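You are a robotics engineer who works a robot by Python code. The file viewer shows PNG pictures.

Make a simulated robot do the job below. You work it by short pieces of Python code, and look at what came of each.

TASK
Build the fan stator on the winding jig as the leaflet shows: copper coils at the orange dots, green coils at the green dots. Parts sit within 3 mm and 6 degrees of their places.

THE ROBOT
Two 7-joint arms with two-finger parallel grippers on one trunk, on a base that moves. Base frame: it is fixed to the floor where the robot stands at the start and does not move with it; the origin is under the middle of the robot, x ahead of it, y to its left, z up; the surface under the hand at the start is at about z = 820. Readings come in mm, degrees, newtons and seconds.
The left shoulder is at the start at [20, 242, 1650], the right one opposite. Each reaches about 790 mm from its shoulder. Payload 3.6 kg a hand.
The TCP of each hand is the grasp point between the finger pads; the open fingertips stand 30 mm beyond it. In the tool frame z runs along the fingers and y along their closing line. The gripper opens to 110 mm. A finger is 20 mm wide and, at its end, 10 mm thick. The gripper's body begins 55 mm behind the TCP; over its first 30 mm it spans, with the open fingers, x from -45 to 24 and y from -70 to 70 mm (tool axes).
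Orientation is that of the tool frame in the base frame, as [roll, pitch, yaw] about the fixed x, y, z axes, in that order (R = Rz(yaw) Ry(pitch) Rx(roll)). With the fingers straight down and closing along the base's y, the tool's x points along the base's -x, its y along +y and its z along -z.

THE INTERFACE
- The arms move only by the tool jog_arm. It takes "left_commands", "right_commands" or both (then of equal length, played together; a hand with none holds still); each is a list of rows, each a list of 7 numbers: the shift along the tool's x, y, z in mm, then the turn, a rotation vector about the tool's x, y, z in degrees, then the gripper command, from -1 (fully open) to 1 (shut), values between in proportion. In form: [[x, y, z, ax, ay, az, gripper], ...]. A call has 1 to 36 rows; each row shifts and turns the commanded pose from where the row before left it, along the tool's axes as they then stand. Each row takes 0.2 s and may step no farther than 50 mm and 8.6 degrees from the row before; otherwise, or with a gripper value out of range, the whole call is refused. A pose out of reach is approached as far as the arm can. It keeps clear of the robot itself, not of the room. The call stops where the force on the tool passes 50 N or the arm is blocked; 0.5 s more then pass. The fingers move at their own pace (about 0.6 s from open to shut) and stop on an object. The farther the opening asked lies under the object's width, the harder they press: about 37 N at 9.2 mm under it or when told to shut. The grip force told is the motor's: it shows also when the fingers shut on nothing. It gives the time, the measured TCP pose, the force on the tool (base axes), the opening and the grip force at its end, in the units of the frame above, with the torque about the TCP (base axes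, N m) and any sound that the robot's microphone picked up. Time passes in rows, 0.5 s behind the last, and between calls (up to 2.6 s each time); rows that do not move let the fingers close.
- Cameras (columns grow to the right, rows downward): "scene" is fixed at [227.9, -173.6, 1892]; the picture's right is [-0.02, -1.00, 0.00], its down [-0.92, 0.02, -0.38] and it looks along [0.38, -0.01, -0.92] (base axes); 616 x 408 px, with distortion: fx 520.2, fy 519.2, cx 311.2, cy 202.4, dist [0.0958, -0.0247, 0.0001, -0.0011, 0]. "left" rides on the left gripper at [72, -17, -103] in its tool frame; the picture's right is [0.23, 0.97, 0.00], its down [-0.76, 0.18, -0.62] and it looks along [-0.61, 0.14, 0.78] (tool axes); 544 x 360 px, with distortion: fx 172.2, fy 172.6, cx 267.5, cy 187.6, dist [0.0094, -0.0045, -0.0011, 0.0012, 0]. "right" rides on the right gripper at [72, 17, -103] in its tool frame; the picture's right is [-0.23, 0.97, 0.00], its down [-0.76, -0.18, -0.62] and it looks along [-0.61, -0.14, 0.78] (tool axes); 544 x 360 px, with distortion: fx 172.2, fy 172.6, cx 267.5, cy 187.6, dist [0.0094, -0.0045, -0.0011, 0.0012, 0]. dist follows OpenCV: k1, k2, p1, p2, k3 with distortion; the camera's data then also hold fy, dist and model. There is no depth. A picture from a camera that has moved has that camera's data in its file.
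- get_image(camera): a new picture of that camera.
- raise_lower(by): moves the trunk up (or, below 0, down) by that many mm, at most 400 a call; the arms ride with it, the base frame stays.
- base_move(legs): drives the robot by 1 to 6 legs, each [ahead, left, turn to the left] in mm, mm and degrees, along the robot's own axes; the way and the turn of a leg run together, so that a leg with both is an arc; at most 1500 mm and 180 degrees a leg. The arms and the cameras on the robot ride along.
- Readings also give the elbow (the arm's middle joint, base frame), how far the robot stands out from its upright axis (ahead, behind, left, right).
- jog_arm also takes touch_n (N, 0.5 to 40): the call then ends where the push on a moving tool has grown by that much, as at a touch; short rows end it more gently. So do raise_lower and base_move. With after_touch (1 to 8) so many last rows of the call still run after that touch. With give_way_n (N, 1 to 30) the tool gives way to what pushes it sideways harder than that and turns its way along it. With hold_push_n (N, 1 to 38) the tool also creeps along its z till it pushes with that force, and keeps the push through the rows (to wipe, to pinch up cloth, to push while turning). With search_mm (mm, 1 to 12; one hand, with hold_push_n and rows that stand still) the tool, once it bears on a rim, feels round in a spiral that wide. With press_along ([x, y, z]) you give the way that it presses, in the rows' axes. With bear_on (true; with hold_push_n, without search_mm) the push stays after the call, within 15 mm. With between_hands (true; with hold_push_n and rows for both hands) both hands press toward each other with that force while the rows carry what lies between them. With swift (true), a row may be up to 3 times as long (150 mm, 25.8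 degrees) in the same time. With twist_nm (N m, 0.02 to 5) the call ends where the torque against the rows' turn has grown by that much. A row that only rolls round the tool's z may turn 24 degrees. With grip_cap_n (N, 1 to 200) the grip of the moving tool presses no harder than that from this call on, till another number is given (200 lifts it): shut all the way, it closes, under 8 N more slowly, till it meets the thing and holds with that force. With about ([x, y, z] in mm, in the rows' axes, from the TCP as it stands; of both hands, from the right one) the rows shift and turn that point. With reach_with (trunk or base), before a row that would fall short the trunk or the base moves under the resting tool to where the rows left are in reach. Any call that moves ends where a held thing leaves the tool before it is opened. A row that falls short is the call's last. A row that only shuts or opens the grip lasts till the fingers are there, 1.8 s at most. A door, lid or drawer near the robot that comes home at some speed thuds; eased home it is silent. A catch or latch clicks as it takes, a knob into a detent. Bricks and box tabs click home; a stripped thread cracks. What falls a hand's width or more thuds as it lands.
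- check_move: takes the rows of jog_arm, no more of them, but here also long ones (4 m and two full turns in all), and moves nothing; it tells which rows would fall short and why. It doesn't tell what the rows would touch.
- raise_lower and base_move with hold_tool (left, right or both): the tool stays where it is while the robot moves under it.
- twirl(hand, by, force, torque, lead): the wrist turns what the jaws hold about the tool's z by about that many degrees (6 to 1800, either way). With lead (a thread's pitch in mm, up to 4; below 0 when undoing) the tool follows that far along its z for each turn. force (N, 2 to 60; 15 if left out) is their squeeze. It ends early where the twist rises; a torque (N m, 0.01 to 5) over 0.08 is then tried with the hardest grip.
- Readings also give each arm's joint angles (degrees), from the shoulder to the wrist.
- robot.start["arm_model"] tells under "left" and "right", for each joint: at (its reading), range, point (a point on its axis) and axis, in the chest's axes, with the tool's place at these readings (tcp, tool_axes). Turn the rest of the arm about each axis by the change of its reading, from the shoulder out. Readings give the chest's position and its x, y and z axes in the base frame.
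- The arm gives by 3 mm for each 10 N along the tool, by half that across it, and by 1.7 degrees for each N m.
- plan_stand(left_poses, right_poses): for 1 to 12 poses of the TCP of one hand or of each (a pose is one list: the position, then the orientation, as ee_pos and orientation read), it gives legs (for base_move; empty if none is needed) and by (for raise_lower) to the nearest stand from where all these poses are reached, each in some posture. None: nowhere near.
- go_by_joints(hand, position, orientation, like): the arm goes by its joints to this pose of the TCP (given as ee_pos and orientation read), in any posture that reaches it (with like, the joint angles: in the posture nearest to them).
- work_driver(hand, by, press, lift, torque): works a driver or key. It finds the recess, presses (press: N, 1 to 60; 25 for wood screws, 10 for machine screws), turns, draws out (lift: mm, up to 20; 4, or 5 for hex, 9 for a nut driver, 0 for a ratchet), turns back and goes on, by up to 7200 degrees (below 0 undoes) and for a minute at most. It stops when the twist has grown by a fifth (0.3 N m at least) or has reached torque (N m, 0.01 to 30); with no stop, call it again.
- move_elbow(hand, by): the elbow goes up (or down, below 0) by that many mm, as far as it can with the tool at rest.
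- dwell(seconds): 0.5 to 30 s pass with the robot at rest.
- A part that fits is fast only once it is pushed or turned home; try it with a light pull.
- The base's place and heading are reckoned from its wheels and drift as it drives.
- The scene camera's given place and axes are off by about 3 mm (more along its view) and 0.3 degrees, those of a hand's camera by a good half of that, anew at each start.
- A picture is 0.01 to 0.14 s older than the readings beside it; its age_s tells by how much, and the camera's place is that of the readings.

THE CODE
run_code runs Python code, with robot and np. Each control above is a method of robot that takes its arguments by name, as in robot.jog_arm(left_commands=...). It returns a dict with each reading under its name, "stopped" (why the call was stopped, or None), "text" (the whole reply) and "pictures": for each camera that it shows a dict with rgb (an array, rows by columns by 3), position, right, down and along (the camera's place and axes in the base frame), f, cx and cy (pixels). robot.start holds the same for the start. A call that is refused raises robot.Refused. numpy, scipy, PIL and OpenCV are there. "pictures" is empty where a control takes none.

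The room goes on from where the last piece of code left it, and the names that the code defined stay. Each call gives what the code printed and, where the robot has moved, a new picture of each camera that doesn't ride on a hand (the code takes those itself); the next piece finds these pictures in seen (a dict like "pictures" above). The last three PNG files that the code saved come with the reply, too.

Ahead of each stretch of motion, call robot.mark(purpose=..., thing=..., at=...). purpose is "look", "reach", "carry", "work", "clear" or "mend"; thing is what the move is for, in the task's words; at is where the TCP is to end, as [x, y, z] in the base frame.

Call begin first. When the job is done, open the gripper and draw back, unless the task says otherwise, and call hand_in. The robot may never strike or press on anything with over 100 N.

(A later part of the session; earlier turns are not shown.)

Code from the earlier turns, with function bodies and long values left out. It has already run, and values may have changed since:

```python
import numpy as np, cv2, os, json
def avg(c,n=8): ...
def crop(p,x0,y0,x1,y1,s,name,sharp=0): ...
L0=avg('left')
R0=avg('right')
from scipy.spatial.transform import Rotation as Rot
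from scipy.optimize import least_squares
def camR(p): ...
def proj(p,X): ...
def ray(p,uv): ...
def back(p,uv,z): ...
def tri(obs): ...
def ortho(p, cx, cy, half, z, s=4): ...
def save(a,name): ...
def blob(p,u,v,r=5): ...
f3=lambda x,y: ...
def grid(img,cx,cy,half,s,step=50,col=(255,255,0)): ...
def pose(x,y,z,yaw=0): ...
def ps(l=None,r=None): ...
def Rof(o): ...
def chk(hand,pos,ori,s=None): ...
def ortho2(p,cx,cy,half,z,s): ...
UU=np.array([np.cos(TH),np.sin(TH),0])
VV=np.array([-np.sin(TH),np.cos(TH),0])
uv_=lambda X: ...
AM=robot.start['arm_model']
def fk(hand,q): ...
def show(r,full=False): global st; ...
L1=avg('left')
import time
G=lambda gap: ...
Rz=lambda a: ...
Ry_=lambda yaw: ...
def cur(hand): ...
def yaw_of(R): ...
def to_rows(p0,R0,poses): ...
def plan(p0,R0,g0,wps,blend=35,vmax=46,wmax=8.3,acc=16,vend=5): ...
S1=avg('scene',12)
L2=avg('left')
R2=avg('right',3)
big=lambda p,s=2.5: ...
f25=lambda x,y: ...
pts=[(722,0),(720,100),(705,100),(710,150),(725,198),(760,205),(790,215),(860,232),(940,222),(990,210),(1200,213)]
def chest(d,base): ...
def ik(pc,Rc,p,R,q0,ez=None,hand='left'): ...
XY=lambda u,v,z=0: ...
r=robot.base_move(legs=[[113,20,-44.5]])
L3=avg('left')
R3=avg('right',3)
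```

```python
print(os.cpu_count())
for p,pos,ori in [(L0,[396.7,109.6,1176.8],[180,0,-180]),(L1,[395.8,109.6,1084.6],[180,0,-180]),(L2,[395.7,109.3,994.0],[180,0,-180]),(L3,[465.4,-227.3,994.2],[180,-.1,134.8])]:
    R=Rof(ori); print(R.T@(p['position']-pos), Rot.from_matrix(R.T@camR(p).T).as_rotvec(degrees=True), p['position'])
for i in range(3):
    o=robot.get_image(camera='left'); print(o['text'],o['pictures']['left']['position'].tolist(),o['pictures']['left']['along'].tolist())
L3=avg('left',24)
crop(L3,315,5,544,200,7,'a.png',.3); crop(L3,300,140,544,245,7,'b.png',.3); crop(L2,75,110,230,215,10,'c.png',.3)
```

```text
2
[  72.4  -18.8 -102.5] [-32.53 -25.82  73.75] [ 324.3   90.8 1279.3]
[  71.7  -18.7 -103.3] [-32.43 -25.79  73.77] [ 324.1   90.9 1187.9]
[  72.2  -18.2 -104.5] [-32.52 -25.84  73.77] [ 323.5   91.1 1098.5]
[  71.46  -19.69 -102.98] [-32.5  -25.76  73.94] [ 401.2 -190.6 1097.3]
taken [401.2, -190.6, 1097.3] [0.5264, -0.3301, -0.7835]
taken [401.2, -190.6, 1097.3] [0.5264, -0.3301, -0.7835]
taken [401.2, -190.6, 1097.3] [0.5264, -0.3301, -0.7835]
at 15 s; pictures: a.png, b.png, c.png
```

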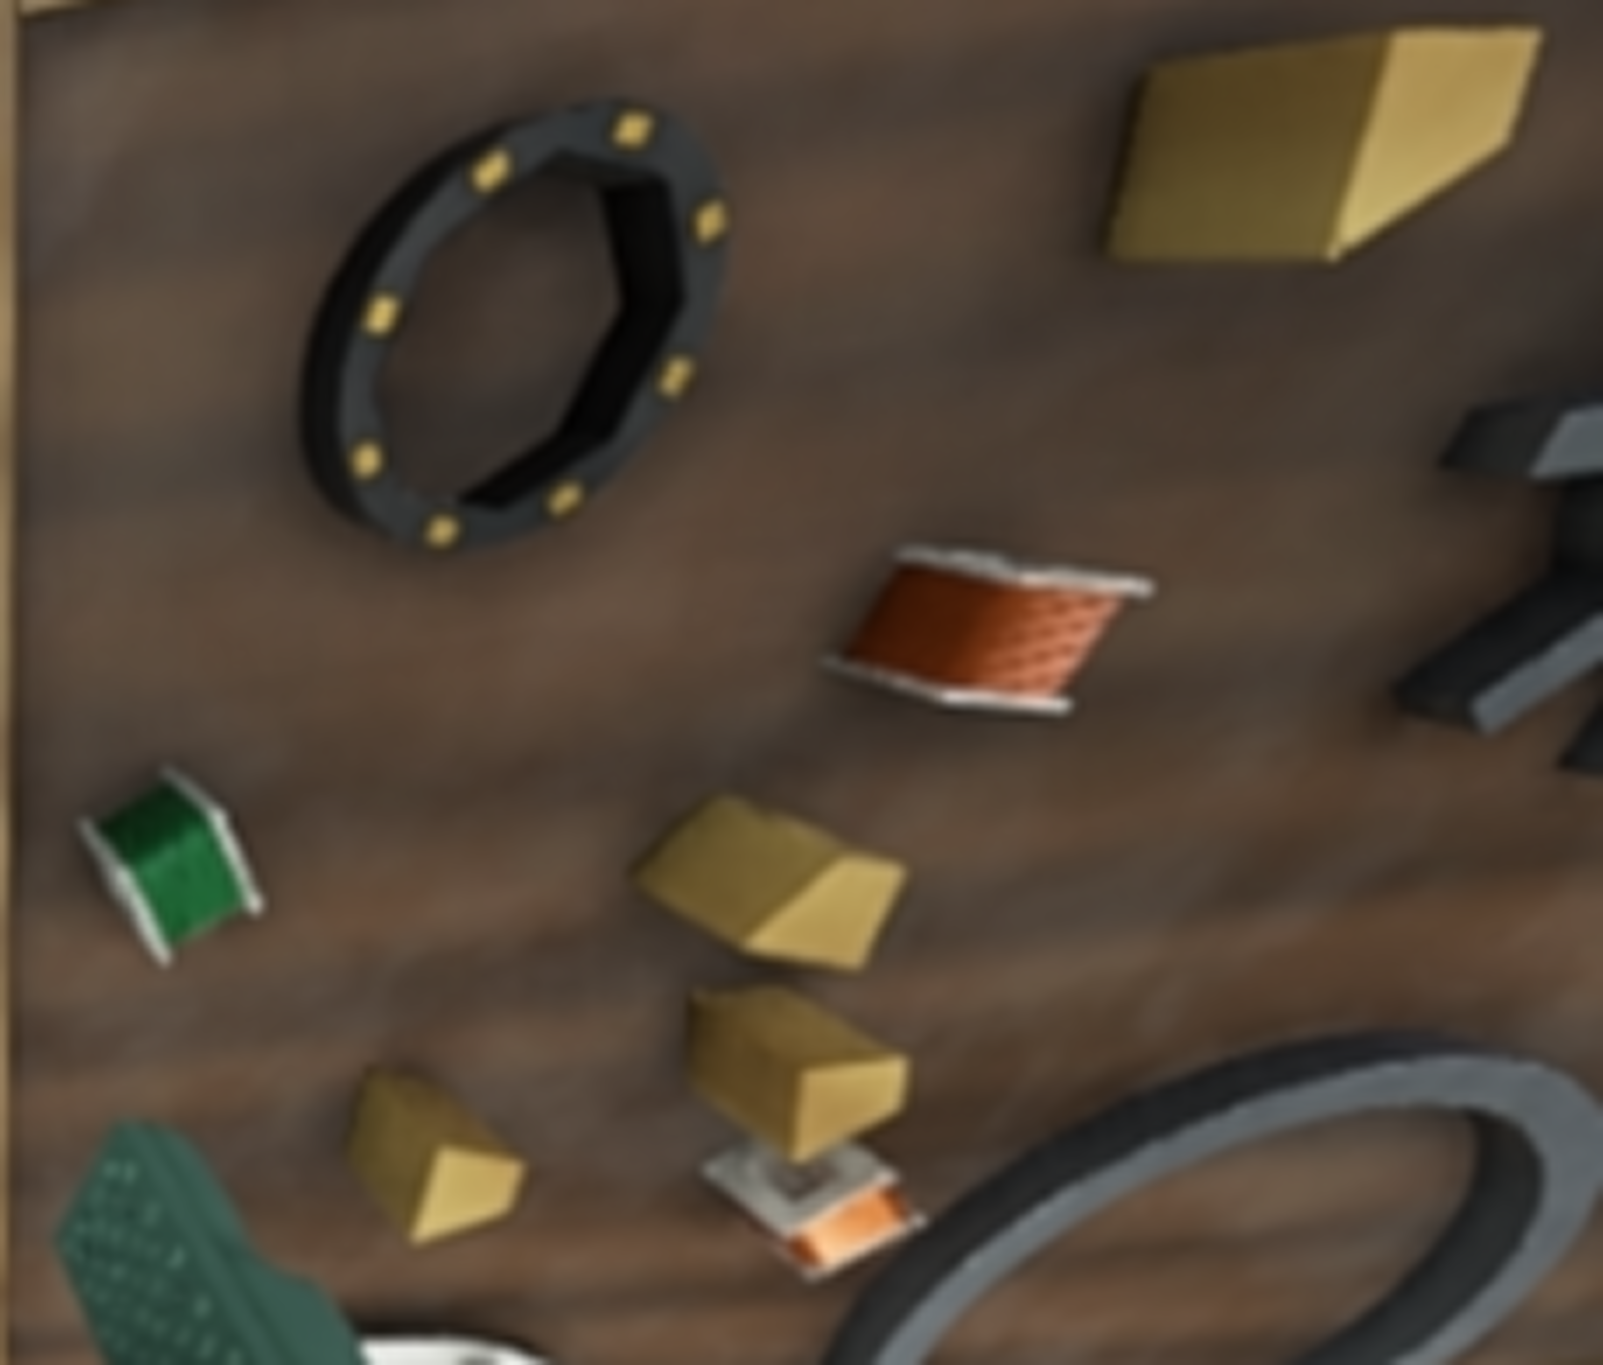

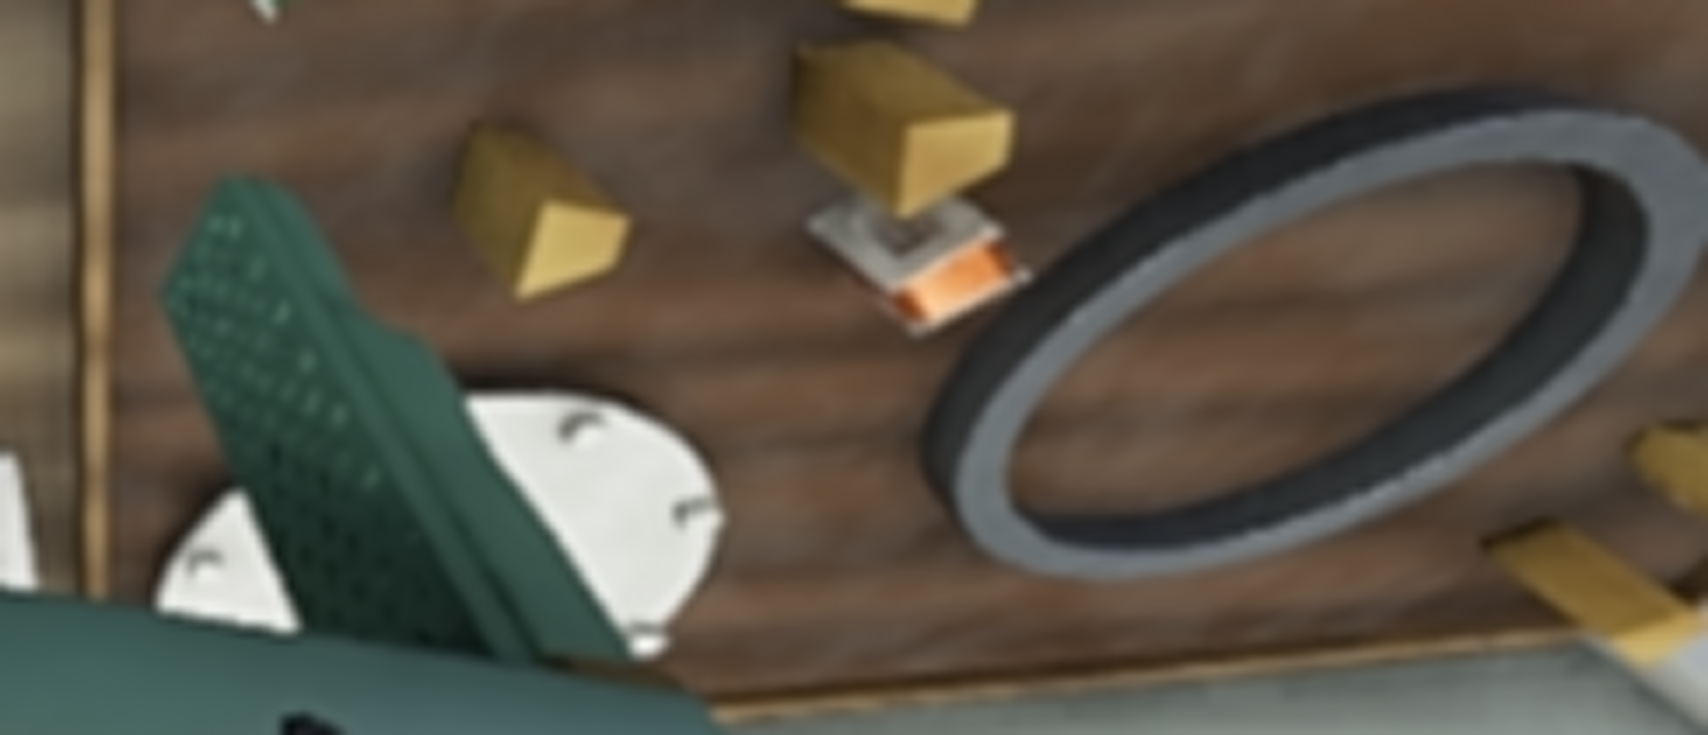

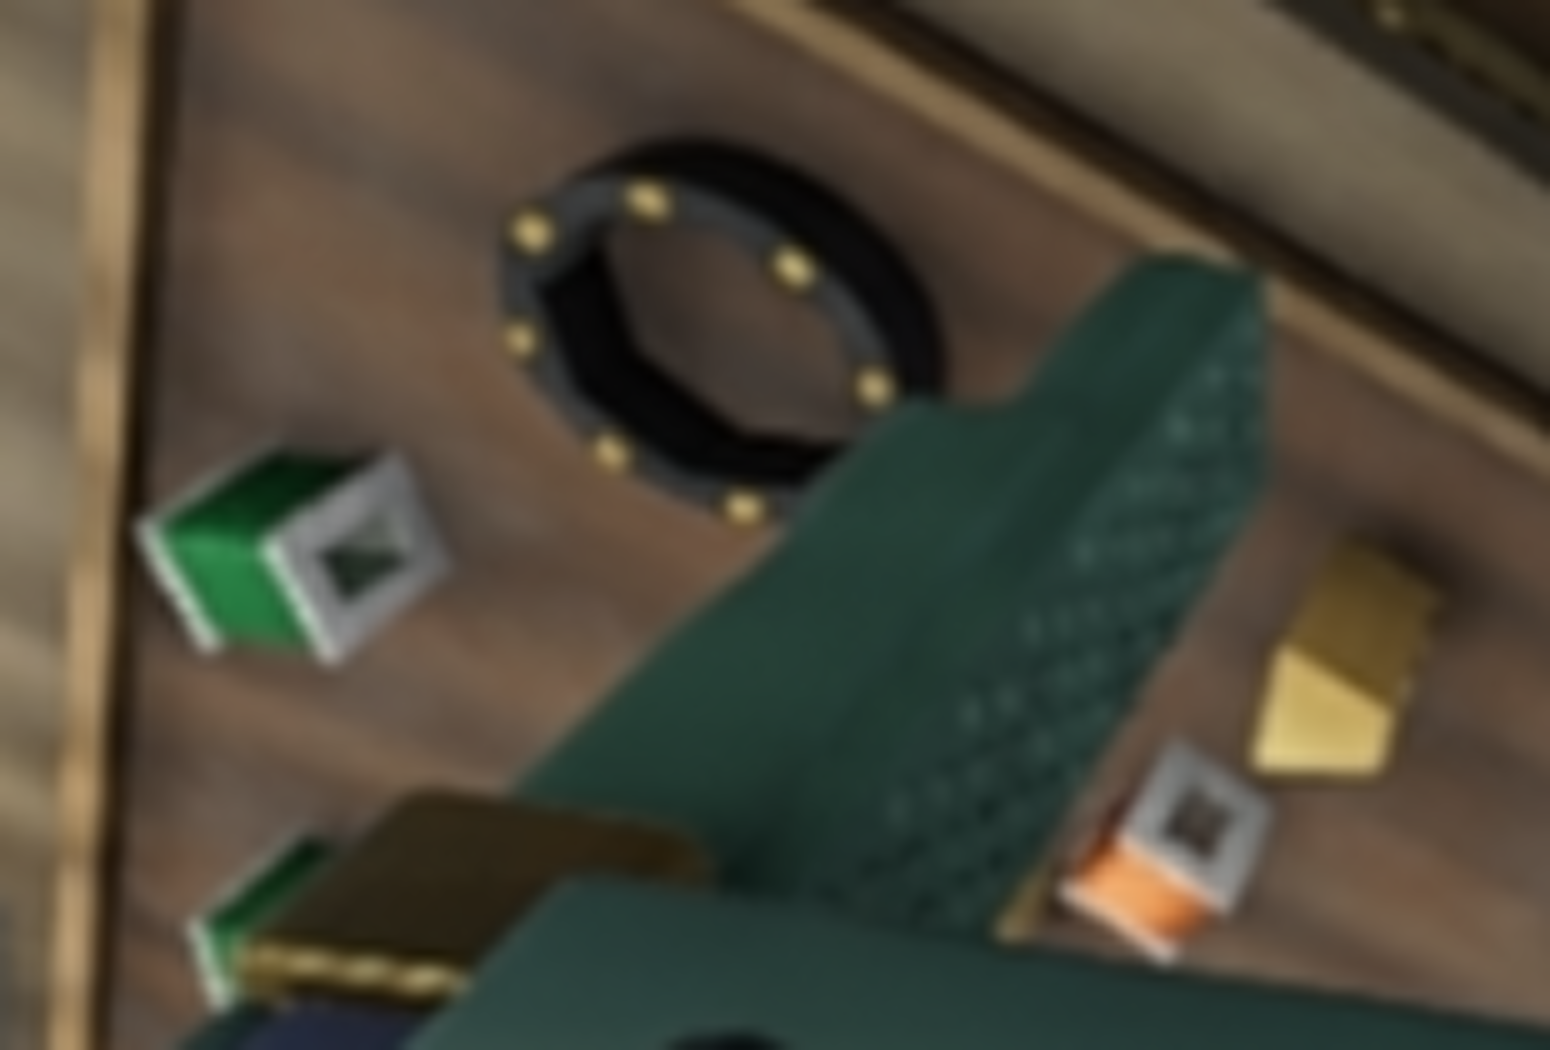

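```python
src=r'''
import numpy as np, cv2
from scipy.spatial.transform import Rotation as Rot
from scipy.spatial import ConvexHull
from scipy.ndimage import map_coordinates
PR={}   # all parameters
SG={}   # priors name->(mean,sigma)
def circ(r,z,n=48,ph=0,c=(0,0)):
    a=np.radians(ph)+np.arange(n)*2*np.pi/n; return np.c_[c[0]+r*np.cos(a),c[1]+r*np.sin(a),np.full(n,float(z))]
def octa(h,z): return circ(h/np.cos(np.pi/8),z,8)      # vertices on the x axis
def loop(P): return np.stack([P,np.roll(P,-1,0)],1)
def vert(A,B): return np.stack([A,B],1)
def rz(a):
    c,s=np.cos(np.radians(a)),np.sin(np.radians(a)); return np.array([[c,-s,0],[s,c,0],[0,0,1.]])
def rect(x0,x1,y0,y1,z): return np.array([[x0,y0,z],[x1,y0,z],[x1,y1,z],[x0,y1,z]],float)
def ringsol(I0,O0,z0,z1):
    n=len(I0); k=len(O0)//n; out=[]
    for i in range(n):
        P=np.r_[I0[[i,(i+1)%n]],O0[[(i*k+j)%len(O0) for j in range(k+1)]]]
        A=P.copy();A[:,2]=z0;B=P.copy();B[:,2]=z1; out.append(np.r_[A,B])
    return out
def m_jig(d,sol=False):
    a=d['a']
    if sol: return [np.r_[rect(-a,a,-a,a,-d['t']),rect(-a,a,-a,a,0)],np.r_[octa(d['m'],0),octa(d['m'],d['h1']),octa(d['m2'],d['h2'])]]
    E=[loop(rect(-a,a,-a,a,0)),loop(octa(d['m2'],d['h2'])),loop(octa(d['m'],d['h1'])),vert(octa(d['m'],0),octa(d['m'],d['h1'])),loop(octa(d['m'],0))]
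    for k in range(8): E.append(loop(circ(d['rd'],.2,12,c=d['R']*np.array([np.cos(k*np.pi/4),np.sin(k*np.pi/4)]))))
    return np.concatenate(E)
def m_plate(d,sol=False):
    posts=[(rect(d['p0'],d['p1'],-d['pw'],d['pw'],d['t'])@rz(22.5+45*k).T,rect(d['p0'],d['p1'],-d['pw'],d['pw'],d['ph'])@rz(22.5+45*k).T) for k in range(8)]
    if sol: return ringsol(octa(d['m'],0),circ(d['R'],0),0,d['t'])+ringsol(octa(d['m'],0),circ(d['rc'],0),0,d['h'])+[np.r_[a,b] for a,b in posts]
    E=[loop(circ(d['R'],d['t'])),loop(circ(d['rc'],d['h'])),loop(circ(d['rc'],d['t'])),loop(octa(d['m'],d['h'])),loop(octa(d['m0'],0))]
    for a,b in posts: E+=[loop(b),loop(a)]
    return np.concatenate(E)
def m_star(d,sol=False):
    w=d['w'];r=d['r'];x0=np.sqrt(r*r-w*w);h=d['h']
    if sol: return ringsol(octa(d['m'],0),circ(r,0),0,h)+[np.r_[rect(x0-1,d['R'],-w,w,0),rect(x0-1,d['R'],-w,w,h)]@rz(45*k).T for k in range(8)]
    a0=np.arcsin(w/r); a=np.linspace(a0,np.pi/4-a0,5)
    one=np.r_[[[x0,-w,0],[d['R'],-w,0],[d['R'],w,0]],np.c_[r*np.cos(a),r*np.sin(a),0*a][:-1]]
    P=np.concatenate([one@rz(45*k).T for k in range(8)]); T=P+[0,0,h]
    tips=np.concatenate([one[1:3]@rz(45*k).T for k in range(8)])
    return np.concatenate([loop(T),loop(octa(d['m'],h)),loop(P),vert(tips,tips+[0,0,h])])
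def m_yoke(d,sol=False):
    if sol: return ringsol(circ(d['ri'],0,24),circ(d['ro'],0,48),0,d['h'])
    return np.concatenate([loop(circ(d['ro'],d['h'],96)),loop(circ(d['ri'],d['h'],96)),loop(circ(d['ro'],0,96)),loop(circ(d['ri'],0,96))])
def m_ring(d,sol=False):
    if sol: return ringsol(octa(d['m'],0),circ(d['r'],0),0,d['h'])
    E=[loop(circ(d['r'],d['h'])),loop(octa(d['m'],d['h'])),loop(circ(d['r'],0)),loop(octa(d['m'],0))]
    for k in range(8): E.append(loop(rect(d['pr']-d['pw'],d['pr']+d['pw'],-d['pw'],d['pw'],d['h']+.3)@rz(22.5+45*k).T))
    return np.concatenate(E)
def m_wedge(d,sol=False):   # x from narrow to wide face, origin midway
    l=d['l']/2; T=np.array([[-l,-d['a'],d['h']],[l,-d['b'],d['h']],[l,d['b'],d['h']],[-l,d['a'],d['h']]]); B=T*[1,1,0]
    if sol: return [np.r_[T,B]]
    return np.concatenate([loop(T),loop(B),vert(B,T)])
def m_coil(d,sol=False):    # x along the bore
    l=d['l']/2;w=d['w'];h=d['h'];t=d['t']
    yz=lambda x,w,z0,z1: np.array([[x,-w,z0],[x,w,z0],[x,w,z1],[x,-w,z1]],float)
    if sol: return [np.r_[yz(l,w,0,h),yz(l-t,w,0,h)],np.r_[yz(-l,w,0,h),yz(-l+t,w,0,h)],np.r_[yz(l,w-1,1,h-1),yz(-l,w-1,1,h-1)]]
    return np.concatenate([loop(yz(l,w,0,h)),loop(yz(-l,w,0,h)),loop(yz(l-t,w,0,h)),loop(yz(-l+t,w,0,h))])
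MOD=dict(jig=m_jig,plate=m_plate,star=m_star,yoke=m_yoke,ring=m_ring,wedge=m_wedge,coil=m_coil)
def dims(kind): return {k.split(':')[1]:v for k,v in PR.items() if k.startswith(kind+':')}
OBJ={}
def add_obj(name,kind,x,y,yaw,zref,dz=0,frame='w',sig=(10,10,1e-3,20,1e-3,1e-3)):
    OBJ[name]=dict(kind=kind,zref=zref,frame=frame)
    for k,v,s in zip(('x','y','z','yaw','rx','ry'),(x,y,dz,yaw,0,0),sig): PR[name+'.'+k]=float(v); SG[name+'.'+k]=(float(v),s)
def opose(n):
    o=OBJ[n]; g=lambda k:PR[n+'.'+k]
    R=rz(g('yaw'))
    if g('rx') or g('ry'): R=R@Rot.from_rotvec([g('rx'),g('ry'),0],degrees=True).as_matrix()
    return np.array([g('x'),g('y'),g('z')+(PR[o['zref']] if o['zref'] else 0)]),R
RD=np.diag([-1.,1,-1])
def d6(n): return np.array([PR[n+'.'+k] for k in 'xyz']),Rot.from_rotvec([PR[n+'.r'+k] for k in 'xyz'],degrees=True).as_matrix()
def add6(n,st,sr):
    for k in 'xyz': PR[n+'.'+k]=0.;SG[n+'.'+k]=(0,st);PR[n+'.r'+k]=0.;SG[n+'.r'+k]=(0,sr)
VIEW={}
MOUNT=[None,None]
def tpose(vn):
    v=VIEW[vn]; t,R=d6(v['dn']); return v['tp']+t,R@v['tR']
def cam(vn,frame='w'):
    v=VIEW[vn]; c=dict(v['p'])
    if v['kind']=='scene':
        t,R=d6('SC'); pos=v['p']['position']+t; M=R@v['M']
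    else:
        t,R=d6('HE'); mp=MOUNT[0]+t; mR=R@MOUNT[1]
        if frame=='t': pos=RD@mp; M=RD@mR      # tool frame turned upright: x away from the camera, z up
        else: tp,tR=tpose(vn); pos=tp+tR@mp; M=tR@mR
    c.update(position=pos,right=M[:,0],down=M[:,1],along=M[:,2],M=M); return c
def pj(c,X):
    q=(X-c['position'])@c['M']; z=np.maximum(q[:,2],1e-3); x=q[:,0]/z;y=q[:,1]/z; k1,k2,p1,p2,k3=c['dist']; r2=np.minimum(x*x+y*y,6)
    d=1+k1*r2+k2*r2*r2
    return np.stack([(x*d+2*p1*x*y+p2*(r2+2*x*x))*c['f']+c['cx'],(y*d+p1*(r2+2*y*y)+2*p2*x*y)*c['fy']+c['cy']],1)
def wpose(n,vn,frame):
    t,R=opose(n)
    if OBJ[n]['frame']!=frame:
        tp,tR=tpose(vn); A=tR@RD
        if frame=='w': t,R=tp+A@t,A@R
        else: t,R=A.T@(t-tp),A.T@R
    return t,R
def wedges(n,vn,frame=None):
    t,R=wpose(n,vn,frame or OBJ[n]['frame']); k=OBJ[n]['kind']; return MOD[k](dims(k))@R.T+t
def fingers(gap,m=1.5):
    out=[]
    for s in(-1,1):
        g=gap/2-m*.7
        P=[[x,s*y,z] for x in(-10-m,10+m) for y,z in((g,-30-m),(g+10+2*m,-30-m),(g+12+2*m,0),(g,0))]; out.append(np.array(P,float))
        P=[[x,s*y,z] for x in(-11-m,11+m) for y,z in((g,-8),(g+17+2*m,-8),(g+24+2*m,60),(g,60))]; out.append(np.array(P,float))
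    out.append(np.r_[rect(-26,47,-85,85,53),rect(-26,47,-85,85,95)])
    return out
def solids(vn):
    v=VIEW[vn]; S=[]
    for n in v['objs']+v.get('occ',[]):
        t,R=wpose(n,vn,'w'); k=OBJ[n]['kind']; S+=[P@R.T+t for P in MOD[k](dims(k),True)]
    if v['kind']!='scene':
        tp,tR=tpose(vn); S+=[P@(tR@RD).T+tp for P in fingers(v['gap'])]
    return [(ConvexHull(P).equations,P.mean(0),np.linalg.norm(P-P.mean(0),axis=1).max()) for P in S]
def visible(C,X,S,eps=.25):
    D=X-C; Ld=np.linalg.norm(D,axis=1); U=D/Ld[:,None]; ok=np.ones(len(X),bool)
    for eq,c,r in S:
        tc=U@(c-C); idx=np.where(ok&((c-C)@(c-C)-tc*tc<r*r))[0]
        if not len(idx): continue
        den=U[idx]@eq[:,:3].T; num=-(eq[:,:3]@C+eq[:,3]+.04)
        with np.errstate(divide='ignore',invalid='ignore'): t=num/den
        t0=np.where(den<0,t,-1e9).max(1); t1=np.where(den>0,t,1e9).min(1)
        ok[idx[(t0<t1)&(t0<Ld[idx]-eps)&(t1>0)]]=False
    return ok
def samples(vn,n,S,step=2.,margin=1.2):
    E=wedges(n,vn,'w'); c=cam(vn); a=pj(c,E[:,0]);b=pj(c,E[:,1]); Lp=np.linalg.norm(b-a,axis=1)
    k=np.clip(np.round(Lp/step),1,80).astype(int); ei=np.repeat(np.arange(len(E)),k); t=np.concatenate([(np.arange(j)+.5)/j for j in k])
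    X=E[ei,0]+(E[ei,1]-E[ei,0])*t[:,None]; uv=pj(c,X); tg=(b-a)[ei]/np.maximum(Lp[ei],1e-6)[:,None]; nr=np.c_[-tg[:,1],tg[:,0]]
    H,W=c['rgb'].shape[:2]; ok=(uv[:,0]>3)&(uv[:,0]<W-4)&(uv[:,1]>3)&(uv[:,1]<H-4)&((X-c['position'])@c['along']>20)
    ok[ok]=visible(c['position'],X[ok],S)
    if VIEW[vn].get('mask') is not None:
        ok[ok]=VIEW[vn]['mask'][uv[ok,1].round().astype(int),uv[ok,0].round().astype(int)]
    return ei[ok],t[ok],uv[ok],nr[ok],np.minimum((Lp/k)[ei][ok]/step,1)
MEAS={}
def measure(vn,rng=2.5,objs=None,thr=3.,sep=2.2):
    v=VIEW[vn]; S=solids(vn); img=v['img']; al={n:samples(vn,n,S) for n in v['objs']}
    dn=[samples(vn,n,S,step=.7) for n in v['objs']]
    U=np.concatenate([d[2] for d in dn]); N=np.concatenate([d[3] for d in dn])
    from scipy.spatial import cKDTree
    kd=cKDTree(U)
    for n in (objs or v['objs']):
        if n not in al: continue
        ei,t,uv,nr,w=al[n]
        if not len(ei): MEAS.pop((vn,n),None); continue
        # skip samples with another model edge close by
        keep=np.ones(len(ei),bool)
        for i,js in enumerate(kd.query_ball_point(uv,sep)):
            d=np.abs((U[js]-uv[i])@nr[i]); e=np.abs((U[js]-uv[i])@[nr[i,1],-nr[i,0]])
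            if ((d>.8)&(e<1.0)).any(): keep[i]=False
        s=np.arange(-rng-1,rng+1.01,.25); tg=np.c_[nr[:,1],-nr[:,0]]; prof=0
        for o in(-.6,0,.6):
            Q=uv[:,None]+s[None,:,None]*nr[:,None]+o*tg[:,None]
            prof=prof+np.stack([map_coordinates(img[k],[Q[...,1],Q[...,0]],order=3,prefilter=False,mode='nearest') for k in range(3)],-1)/3
        g=np.linalg.norm(prof[:,4:]-prof[:,:-4],axis=2); sc=s[2:-2]
        pk=(g[:,1:-1]>=g[:,:-2])&(g[:,1:-1]>g[:,2:]); score=pk*g[:,1:-1]**.5*np.exp(-.5*(sc[1:-1]/(rng*.7))**2)
        j=score.argmax(1)+1; I=np.arange(len(j)); y0,y1,y2=g[I,j-1],g[I,j],g[I,j+1]
        off=sc[j]+.25*.5*(y0-y2)/np.minimum(y0-2*y1+y2,-1e-9); ok=keep&(score.max(1)>0)&(y1>thr)
        MEAS[(vn,n)]=dict(ei=ei[ok],t=t[ok],uv=(uv+off[:,None]*nr)[ok],nr=nr[ok],w=(np.sqrt(w)*np.clip(y1/15,.25,1))[ok])
        if ok.sum()<3: MEAS.pop((vn,n))
def resid(key):
    vn,n=key; m=MEAS[key]; fr=OBJ[n]['frame']; E=wedges(n,vn); X=E[m['ei'],0]+(E[m['ei'],1]-E[m['ei'],0])*m['t'][:,None]
    return ((pj(cam(vn,fr),X)-m['uv'])*m['nr']).sum(1)
def deps(key):
    vn,n=key; o=OBJ[n]; v=VIEW[vn]; pre=[n+'.',o['kind']+':']+(['SC.'] if v['kind']=='scene' else ['HE.']+([v['dn']+'.'] if o['frame']=='w' else []))
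    return [k for k in PR if k.startswith(tuple(pre)) or k==o['zref']]
def solve(free,keys=None,it=4,sig=.6,c=.4,verbose=True):
    free=[k for k in PR if any(k.startswith(f) for f in free) and SG[k][1]>2e-3]; ix={k:i for i,k in enumerate(free)}
    keys=[k for k in (keys or MEAS) if k in MEAS and any(d in ix for d in deps(k))]
    for _ in range(it):
        A=np.diag([1/SG[k][1]**2 for k in free]); b=np.array([(SG[k][0]-PR[k])/SG[k][1]**2 for k in free])
        for key in keys:
            r=resid(key); ds=[d for d in deps(key) if d in ix]; J=np.zeros((len(r),len(ds)))
            for j,d in enumerate(ds):
                x=PR[d];PR[d]=x+.02;J[:,j]=(resid(key)-r)/.02;PR[d]=x
            w=MEAS[key]['w']**2/sig**2/(1+(r/c)**2)*VIEW[key[0]].get('wt',1); I=[ix[d] for d in ds]
            A[np.ix_(I,I)]+=J.T@(J*w[:,None]); b[I]-=J.T@(w*r)
        dx=np.linalg.solve(A,b)
        for k,x in zip(free,dx): PR[k]+=x
    SD.update(dict(zip(free,np.sqrt(np.diag(np.linalg.inv(A))))))
    if verbose:
        o={}
        for k in keys: o.setdefault(k[0],[]).append(resid(k))
        print(' '.join('%s:%d/%.2f'%(k,len(np.concatenate(v)),np.median(np.abs(np.concatenate(v)))) for k,v in o.items()))
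SD={}
def pp(*pre):
    for p in pre: print(p,' '.join('%s=%.2f(%.2f)'%(k[len(p):],PR[k],SD.get(k,0)) for k in PR if k.startswith(p) and (SG[k][1]>2e-3)))
def overlay(vn,box=None,s=6,objs=None,gain=1,pad=12):
    v=VIEW[vn]; S=solids(vn); U={n:samples(vn,n,S,step=1.)[2] for n in (objs or v['objs'])}
    H,W=v['p']['rgb'].shape[:2]
    if box is None:
        A=np.concatenate(list(U.values())); box=(max(int(A[:,0].min())-pad,0),max(int(A[:,1].min())-pad,0),min(int(A[:,0].max())+pad,W),min(int(A[:,1].max())+pad,H))
    x0,y0,x1,y1=box; s=min(s,1700/(x1-x0),1400/(y1-y0)); s=max(int(s),1)
    a=cv2.resize(v['p']['rgb'][y0:y1,x0:x1].astype(np.float32),None,fx=s,fy=s,interpolation=cv2.INTER_CUBIC); a=np.ascontiguousarray(np.clip(255*(np.clip(a,0,255)/255)**(1/gain),0,255).astype(np.uint8))
    for n,u in U.items():
        for q in u: cv2.circle(a,tuple(np.round(((q-[x0,y0]+.5)*s-.5)*16).astype(int).tolist()),16,(255,0,255),-1,cv2.LINE_AA,4)
    return a
'''
open('fit.py','w').write(src); exec(src)
from scipy.ndimage import spline_filter
MOUNT[:]=[np.array([71.9,-18.8,-103.3]),Rot.from_rotvec([-32.5,-25.8,73.8],degrees=True).as_matrix()]
add6('SC',6,.5); add6('HE',2,.25)
def prep(rgb):
    a=rgb.astype(np.float64); Y=a@[.299,.587,.114]
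    return [spline_filter(c,3) for c in (Y,.45*(a[...,2]-Y),.55*(a[...,0]-Y))]
RAW={}
def add_view(vn,p,objs,pos=None,ori=None,gap=110,st_=.45,sr=.08,occ=[]):
    v=dict(p=p,objs=list(objs),img=prep(p['rgb']),occ=list(occ))
    if pos is None: v.update(kind='scene',M=camR(p).T)
    else:
        R1_=Rof(ori); R2_=camR(p).T@MOUNT[1].T; R=Rot.from_matrix([R1_,R2_]).mean().as_matrix()
        v.update(kind='left',tR=R,tp=(np.array(pos)+p['position']-R@MOUNT[0])/2,gap=gap,dn='d'+vn); add6('d'+vn,st_,sr)
        RAW[vn]=(R1_.T@(p['position']-pos),Rot.from_matrix(R1_.T@camR(p).T).as_rotvec(degrees=True))
    VIEW[vn]=v
D0=dict(jig=dict(a=101,t=20,m=20.5,h1=40,h2=44,m2=18,R=92.5,rd=6),plate=dict(R=83,t=4,m=21.3,m0=21.3,rc=28,h=11,p0=71,p1=80,pw=4,ph=11),star=dict(w=4,r=44,h=14,R=69,m=21.3),yoke=dict(ri=70,ro=82,h=14),ring=dict(r=29,h=11,m=21.3,pr=25,pw=1.8),wedge=dict(l=20,a=6,b=14,h=38),coil=dict(l=22,w=11,h=28,t=1.5))
for k,d in D0.items():
    for n,x in d.items(): PR[k+':'+n]=float(x); SG[k+':'+n]=(float(x),3.)
PR['zt']=830.;SG['zt']=(830,8);PR['zj']=845.;SG['zj']=(845,8)
# first guesses from the scene picture
cS=lambda X,Y,x0,y0,s:(np.array([X,Y])+.5)/s-.5+[x0,y0]
cA=lambda X,Y:cS(X,Y,60,70,8); cB=lambda X,Y:cS(X,Y,190,115,8)
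WG={'w1':(cA,[(815,143),(862,165),(905,160),(866,95)]),'w2':(cA,[(695,250),(765,195),(782,255),(752,275)]),'w3':(cA,[(598,470),(670,512),(615,550),(573,527)]),'w4':(cA,[(185,953),(280,958),(232,1030),(188,1010)]),
'w5':(cB,[(467,703),(453,797),(388,762),(398,727)]),'w6':(cB,[(755,768),(715,858),(657,808),(678,768)]),'w7':(cB,[(418,870),(493,933),(422,968),(385,935)]),'w8':(cB,[(172,1212),(145,1315),(76,1270),(92,1232)])}
for n,(f,pts) in WG.items():
    Q=back(S1,[f(*q) for q in pts],868)[:,:2]; Ls=np.linalg.norm(Q-np.roll(Q,-1,0),axis=1); i=Ls.argmin()
    A=(Q[i]+Q[(i+1)%4])/2;B=(Q[(i+2)%4]+Q[(i+3)%4])/2; yaw=np.degrees(np.arctan2(*(B-A)[::-1])); print(n,Ls,(A+B)/2,yaw,np.linalg.norm(B-A))
    add_obj(n,'wedge',*((A+B)/2),yaw,'zt')
CG={'c1':(cA,[(447,458),(525,423)],[(470,510),(553,473)]),'c2':(cA,[(408,1048),(466,993)],[(455,1090),(510,1030)]),'c3':(cB,[(360,562),(444,537)],[(376,625),(462,598)]),'c4':(cB,[(215,1050),(270,1095)],[(265,993),(325,1035)]),
'g1':(cA,[(360,830),(455,825)],[(358,897),(452,888)]),'g2':(cA,[(97,1222),(148,1155)],[(160,1250),(212,1178)]),'g3':(cB,[(900,763),(888,850)],[(970,768),(960,853)]),'g4':(cB,[(785,1127),(795,1210)],[(860,1118),(872,1200)])}
CG['c2']=(cA,[(408,1048),(462,1092)],[(466,993),(518,1035)])
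for n,(f,a,b) in CG.items():
    A=back(S1,[f(*q) for q in a],858)[:,:2];B=back(S1,[f(*q) for q in b],858)[:,:2]; t=A[1]-A[0]+B[1]-B[0]
    yaw=np.degrees(np.arctan2(t[1],t[0]))+90; c=(A.mean(0)+B.mean(0))/2; print(n,c,yaw,np.linalg.norm(t)/2,np.linalg.norm(A.mean(0)-B.mean(0)))
    add_obj(n,'coil',*c,yaw,'zt')
add_obj('jig','jig',437,-330,-22,'zj')
add_obj('plate','plate',*back(S1,cB(908,355),841)[0][:2],22.5,'zt')
add_obj('star','star',*back(S1,cA(767,1278),844)[0][:2],22.5,'zt')
add_obj('yoke','yoke',*back(S1,f3(609,446),844)[0][:2],0,'zt',sig=(10,10,1e-3,1e-3,1e-3,1e-3))
add_obj('ring','ring',*back(S1,cB(533,1391),841)[0][:2],22.5+3,'zt')
ALL=list(OBJ)
add_view('S1',S1,ALL); add_view('L3',L3,ALL,[465.4,-227.3,994.2],[180,-.1,134.8])
save(overlay('S1',s=5),'a.png'); save(overlay('L3',box=(70,0,544,250),s=4),'b.png')
```

```text
w1 [15.9  12.22 25.83 21.14] [948.68 144.53] 41.589957383691136 20.11600926770196
w2 [25.81 21.29 10.28 18.74] [913.96 173.86] 38.81566933968566 18.475196455019244
w3 [25.03 18.21 14.23 18.8 ] [825.63 202.9 ] -31.978047049911297 17.69819858384429
w4 [24.62 22.62 13.41 16.8 ] [683.59 289.38] -9.670849681598023 18.79854615191167
w5 [26.96 20.21 10.22 19.19] [642.5  -37.59] -96.10151924768793 17.815162795265646
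w6 [27.3  21.01 12.49 20.35] [ 625.81 -110.25] -112.58314788102375 19.30149126613998
w7 [26.82 20.29 13.53 19.53] [592.13 -39.88] -43.952175539095954 18.76917631524399
w8 [26.83 21.48 10.25 20.22] [505.84  34.34] -101.00339561052556 19.103715807608364
c1 [847.57 239.86] 28.75600553260123 23.779571657151273 18.79606870036263
c2 [671.   229.21] -39.92528307057768 19.85921058666785 20.46273654885511
c3 [695.6  -30.52] 17.77872548631923 23.904025632663128 19.30068798174089
c4 [564.52   1.91] -38.4030599187642 19.60293768007082 20.157474756667597
g1 [724.97 250.63] 3.869990862178369 24.681136391144758 19.570167397390005
g2 [627.41 302.18] 62.20192142467266 21.623065934455514 18.6360949763916
g3 [ 626.14 -170.32] 262.2404986825067 24.721313321553282 18.931598862348753
g4 [ 528.82 -142.64] -83.05215076582337 22.141526499134386 19.631898272126207
at 15 s; pictures: a.png, b.png
```

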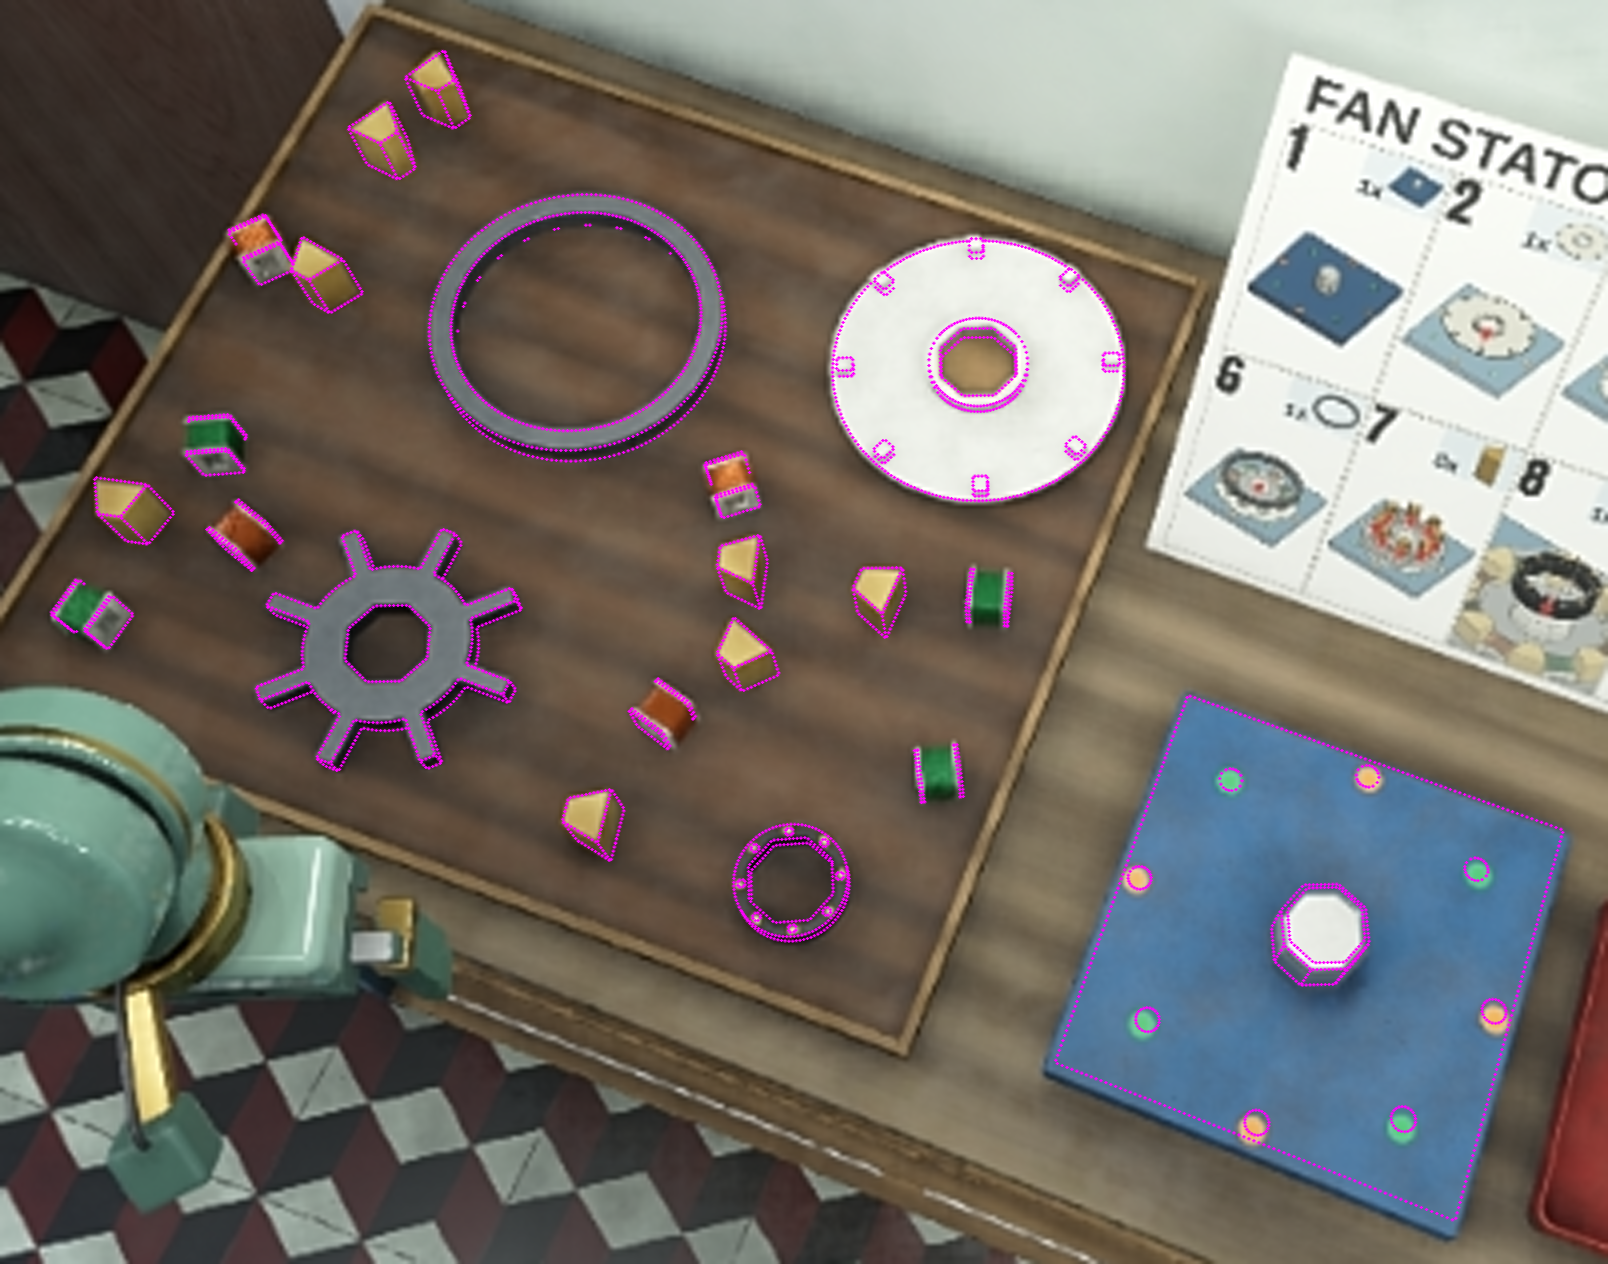

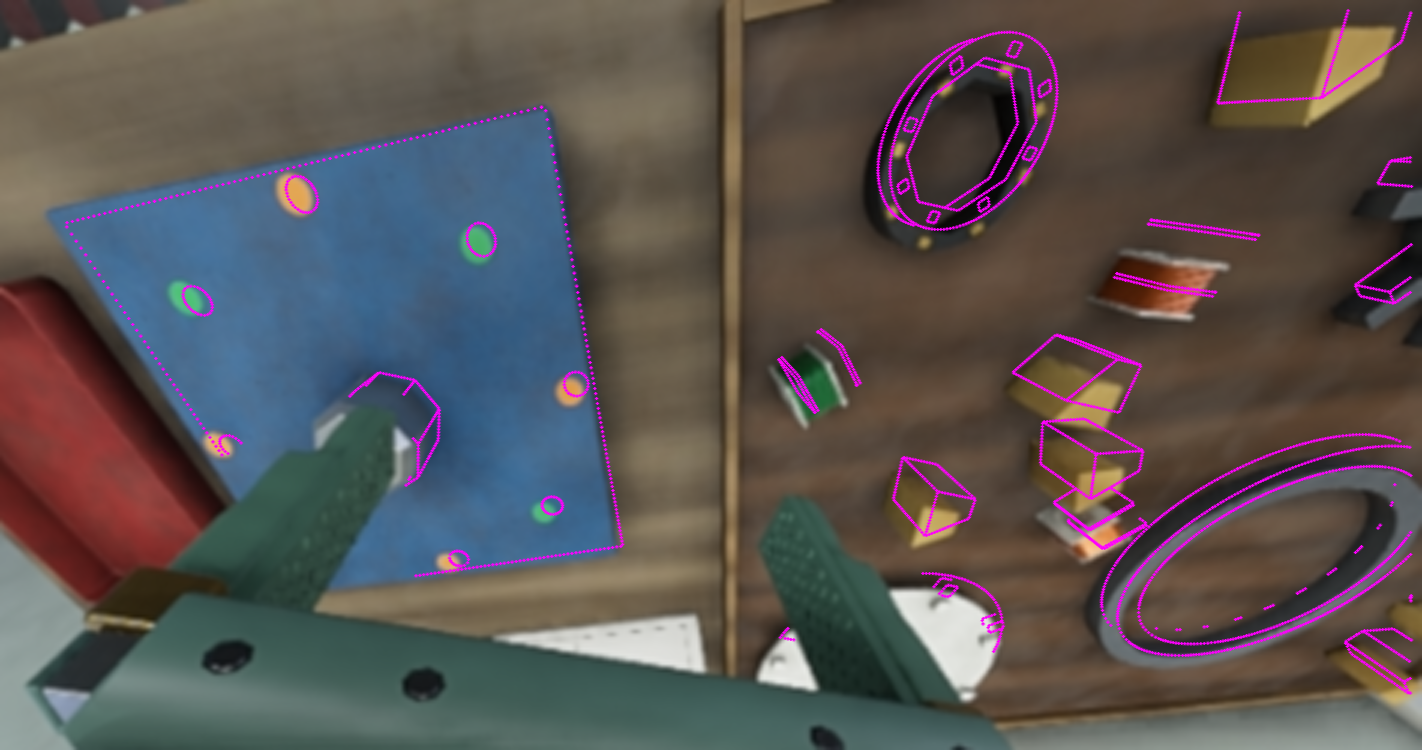

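```python
POSE=[n+'.' for n in ALL]; DIM=[k+':' for k in D0]
def loose(n,s=(10,10,20)):
    for k,x in zip(('x','y','yaw'),s):
        if SG[n+'.'+k][1]>2e-3: SG[n+'.'+k]=(PR[n+'.'+k],x)
for rng in (2.5,2,1.5):
    measure('S1',rng); solve(POSE+['jig:a','jig:R','jig:rd','plate:R','star:R','star:r','yoke:r'],[k for k in MEAS if k[0]=='S1'])
t,R=opose('jig'); dots=np.array([t+R@[PR['jig:R']*np.cos(k*np.pi/4),PR['jig:R']*np.sin(k*np.pi/4),0] for k in range(8)])
t,R=opose('ring'); pads=np.array([t+R@rz(22.5+45*k)@[25,0,11] for k in range(8)])
c=cam('L3'); A=[];B=[]
for px in [(504,194),(686,245),(779,391),(753,512),(657,562),(428,445),(396,298)]:
    X=back(c,blob(L3,*f3(*px),r=9),PR['zj'])[0]; i=np.linalg.norm(dots-X,axis=1).argmin(); A.append(dots[i]);B.append(X)
for px in [(1216,70),(1249,109),(1234,176),(1187,229),(1134,242),(1102,212),(1108,149),(1156,88)]:
    X=back(c,f3(*px),841)[0]; i=np.linalg.norm(pads-X+[8,-3,0],axis=1).argmin(); A.append(pads[i]);B.append(X)
A=np.array(A);B=np.array(B); print(np.c_[A[:,:2],(B-A)[:,:2]])
```

```text
S1:1255/0.16
S1:1277/0.15
S1:1276/0.15
[[ 347.24 -292.9     2.36   -5.01]
 [ 398.09 -242.16    3.09   -5.64]
 [ 469.93 -242.24    3.34   -6.82]
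 [ 520.67 -293.09    2.58   -7.78]
 [ 520.59 -364.93    2.81   -8.91]
 [ 397.89 -415.59    0.42   -6.13]
 [ 347.15 -364.74    1.17   -5.12]
 [ 455.96  -50.16    5.61   -2.63]
 [ 473.02  -41.5     6.81   -2.11]
 [ 491.21  -47.45    8.04   -2.86]
 [ 499.86  -64.51    8.75   -4.02]
 [ 493.92  -82.7     7.78   -5.36]
 [ 476.86  -91.36    6.72   -5.73]
 [ 458.67  -85.41    5.28   -5.17]
 [ 450.01  -68.35    5.2    -3.57]]
at 15 s; pictures: none, as the robot has not moved
```

```python
ca,cb=A[:,:2].mean(0),B[:,:2].mean(0); a=A[:,:2]-ca;b=B[:,:2]-cb
ang=np.degrees(np.arctan2((a[:,0]*b[:,1]-a[:,1]*b[:,0]).sum(),(a*b).sum())); print(ang,cb-ca)
R2d=rz(ang)[:2,:2]; T2=lambda p:R2d@(np.array(p[:2])-ca)+cb
for n in ALL:
    PR[n+'.x'],PR[n+'.y']=T2([PR[n+'.x'],PR[n+'.y']]); PR[n+'.yaw']+=ang; loose(n)
d=T2(S1['position'])-S1['position'][:2]
for k,x,s in (('x',d[0],15),('y',d[1],15),('rz',ang,1.5),('z',0,6),('rx',0,.3),('ry',0,.3)): PR['SC.'+k]=x;SG['SC.'+k]=(x,s)
for vn,p,pos in (('L0',L0,[396.7,109.6,1176.8]),('L1',L1,[395.8,109.6,1084.6]),('L2',L2,[395.7,109.3,994.0])):
    add_view(vn,p,ALL,pos,[180,0,-180]); d=T2(pos)-pos[:2]; VIEW[vn]['dn']='d'+vn
    for k,x,s in (('x',d[0],8),('y',d[1],8),('rz',ang,1)): PR['d'+vn+'.'+k]=x;SG['d'+vn+'.'+k]=(x,s)
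t0=time.time()
for rng in (4,3,2):
    measure('L3',rng); solve(['jig.','jig:a','jig:R','zj','zt','SC.']+POSE,[k for k in MEAS if k[0] in('S1','L3')],it=3,c=rng/3)
for rng in (4,3):
    for vn in('L0','L1','L2'): measure(vn,rng)
    solve(['dL0','dL1','dL2'],it=3,c=rng/3)
for rng in (2,1.5,1.5):
    for vn in VIEW: measure(vn,rng)
    solve(POSE+DIM+['z','SC.','HE.','dL'],it=2)
print(time.time()-t0)
pp(*DIM,'z','SC.','HE.','dL0.','dL1.','dL2.','dL3.',*POSE)
save(overlay('S1',s=5),'a.png'); save(overlay('L3',box=(70,0,544,250),s=4),'b.png');save(overlay('L0',box=(0,0,340,230),s=5),'c.png')
```

```text
-0.8890691897556163 [ 4.66 -5.12]
S1:1276/0.18 L3:1288/0.33
S1:1276/0.18 L3:1269/0.30
S1:1276/0.17 L3:1257/0.26
L0:581/1.20 L1:474/1.40 L2:261/1.37
L0:584/0.83 L1:473/0.81 L2:259/0.98
S1:1297/0.14 L3:1230/0.20 L0:574/0.50 L1:481/0.20 L2:250/0.32
S1:1306/0.13 L3:1242/0.18 L0:600/0.31 L1:503/0.18 L2:260/0.22
S1:1353/0.13 L3:1316/0.19 L0:642/0.17 L1:505/0.18 L2:258/0.20
8.427200555801392
jig: a=104.69(0.34) t=20.00(3.00) m=21.55(0.17) h1=36.43(0.44) h2=42.24(0.39) m2=18.29(0.24) R=94.35(0.32) rd=6.76(0.07)
plate: R=84.01(0.33) t=7.09(1.51) m=21.65(0.36) m0=21.48(0.68) rc=28.24(0.44) h=13.46(1.65) p0=71.72(1.74) p1=82.50(1.46) pw=3.77(0.97) ph=11.83(2.41)
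star: w=5.03(0.11) r=43.23(0.23) h=14.56(0.26) R=68.52(0.28) m=21.43(0.20)
yoke: ri=69.52(0.24) ro=81.75(0.27) h=14.71(0.21)
ring: r=28.96(0.18) h=9.89(0.55) m=21.65(0.15) pr=26.64(1.07) pw=1.72(0.85)
wedge: l=19.23(0.19) a=6.46(0.16) b=12.94(0.12) h=39.44(0.27)
coil: l=21.98(0.21) w=11.79(0.19) h=27.97(0.31) t=0.43(0.14)
z t=830.76(2.11) j=842.86(2.09)
SC. x=5.10(2.88) rx=-0.38(0.11) y=5.40(2.72) ry=0.04(0.13) z=2.70(2.98) rz=-0.93(0.20)
HE. x=0.21(1.53) rx=-0.07(0.06) y=1.39(1.50) ry=0.05(0.07) z=0.21(1.81) rz=0.10(0.20)
dL0. x=1.52(1.80) rx=0.03(0.06) y=-4.18(1.72) ry=0.07(0.07) z=-0.04(0.39) rz=-0.63(0.09)
dL1. x=2.13(1.75) rx=0.05(0.06) y=-4.57(1.66) ry=0.01(0.07) z=-0.18(0.33) rz=-0.64(0.09)
dL2. x=2.52(1.77) rx=-0.04(0.06) y=-4.20(1.64) ry=-0.02(0.07) z=0.49(0.36) rz=-0.64(0.11)
dL3. x=0.09(0.44) rx=-0.07(0.06) y=0.01(0.44) ry=-0.01(0.06) z=-0.28(0.36) rz=-0.02(0.08)
w1. x=957.06(2.24) y=132.21(2.29) yaw=46.55(2.47)
w2. x=922.98(2.20) y=159.92(2.22) yaw=43.05(2.09)
w3. x=834.58(2.12) y=191.54(2.08) yaw=-33.57(3.72)
w4. x=693.15(2.08) y=279.37(1.93) yaw=-10.51(3.09)
w5. x=648.74(1.57) y=-45.86(1.55) yaw=-97.00(1.63)
w6. x=630.14(1.57) y=-118.30(1.54) yaw=-115.72(2.30)
w7. x=598.31(1.52) y=-47.01(1.51) yaw=-42.28(1.24)
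w8. x=513.08(1.52) y=28.47(1.50) yaw=-100.33(0.77)
c1. x=858.11(2.16) y=227.76(2.16) yaw=24.76(2.07)
c2. x=684.00(2.41) y=223.26(2.43) yaw=-39.12(2.97)
c3. x=701.92(1.62) y=-39.79(1.63) yaw=14.57(0.98)
c4. x=573.29(1.53) y=-3.69(1.52) yaw=-40.19(0.85)
g1. x=736.19(2.02) y=242.53(1.97) yaw=12.24(2.13)
g2. x=639.64(2.06) y=293.93(1.88) yaw=57.18(1.59)
g3. x=633.10(7.93) y=-178.10(1.65) yaw=265.72(1.89)
g4. x=536.87(1.52) y=-148.55(1.48) yaw=-90.42(0.96)
jig. x=436.99(1.72) y=-334.75(1.67) yaw=-23.58(0.21)
plate. x=774.87(1.92) y=-176.46(1.77) yaw=22.05(0.75)
star. x=616.48(1.70) y=140.01(1.64) yaw=21.98(0.23)
yoke. x=808.57(1.81) y=49.35(1.85)
ring. x=480.45(1.47) y=-72.79(1.46) yaw=26.27(1.18)
at 15 s; pictures: a.png, b.png, c.png
```

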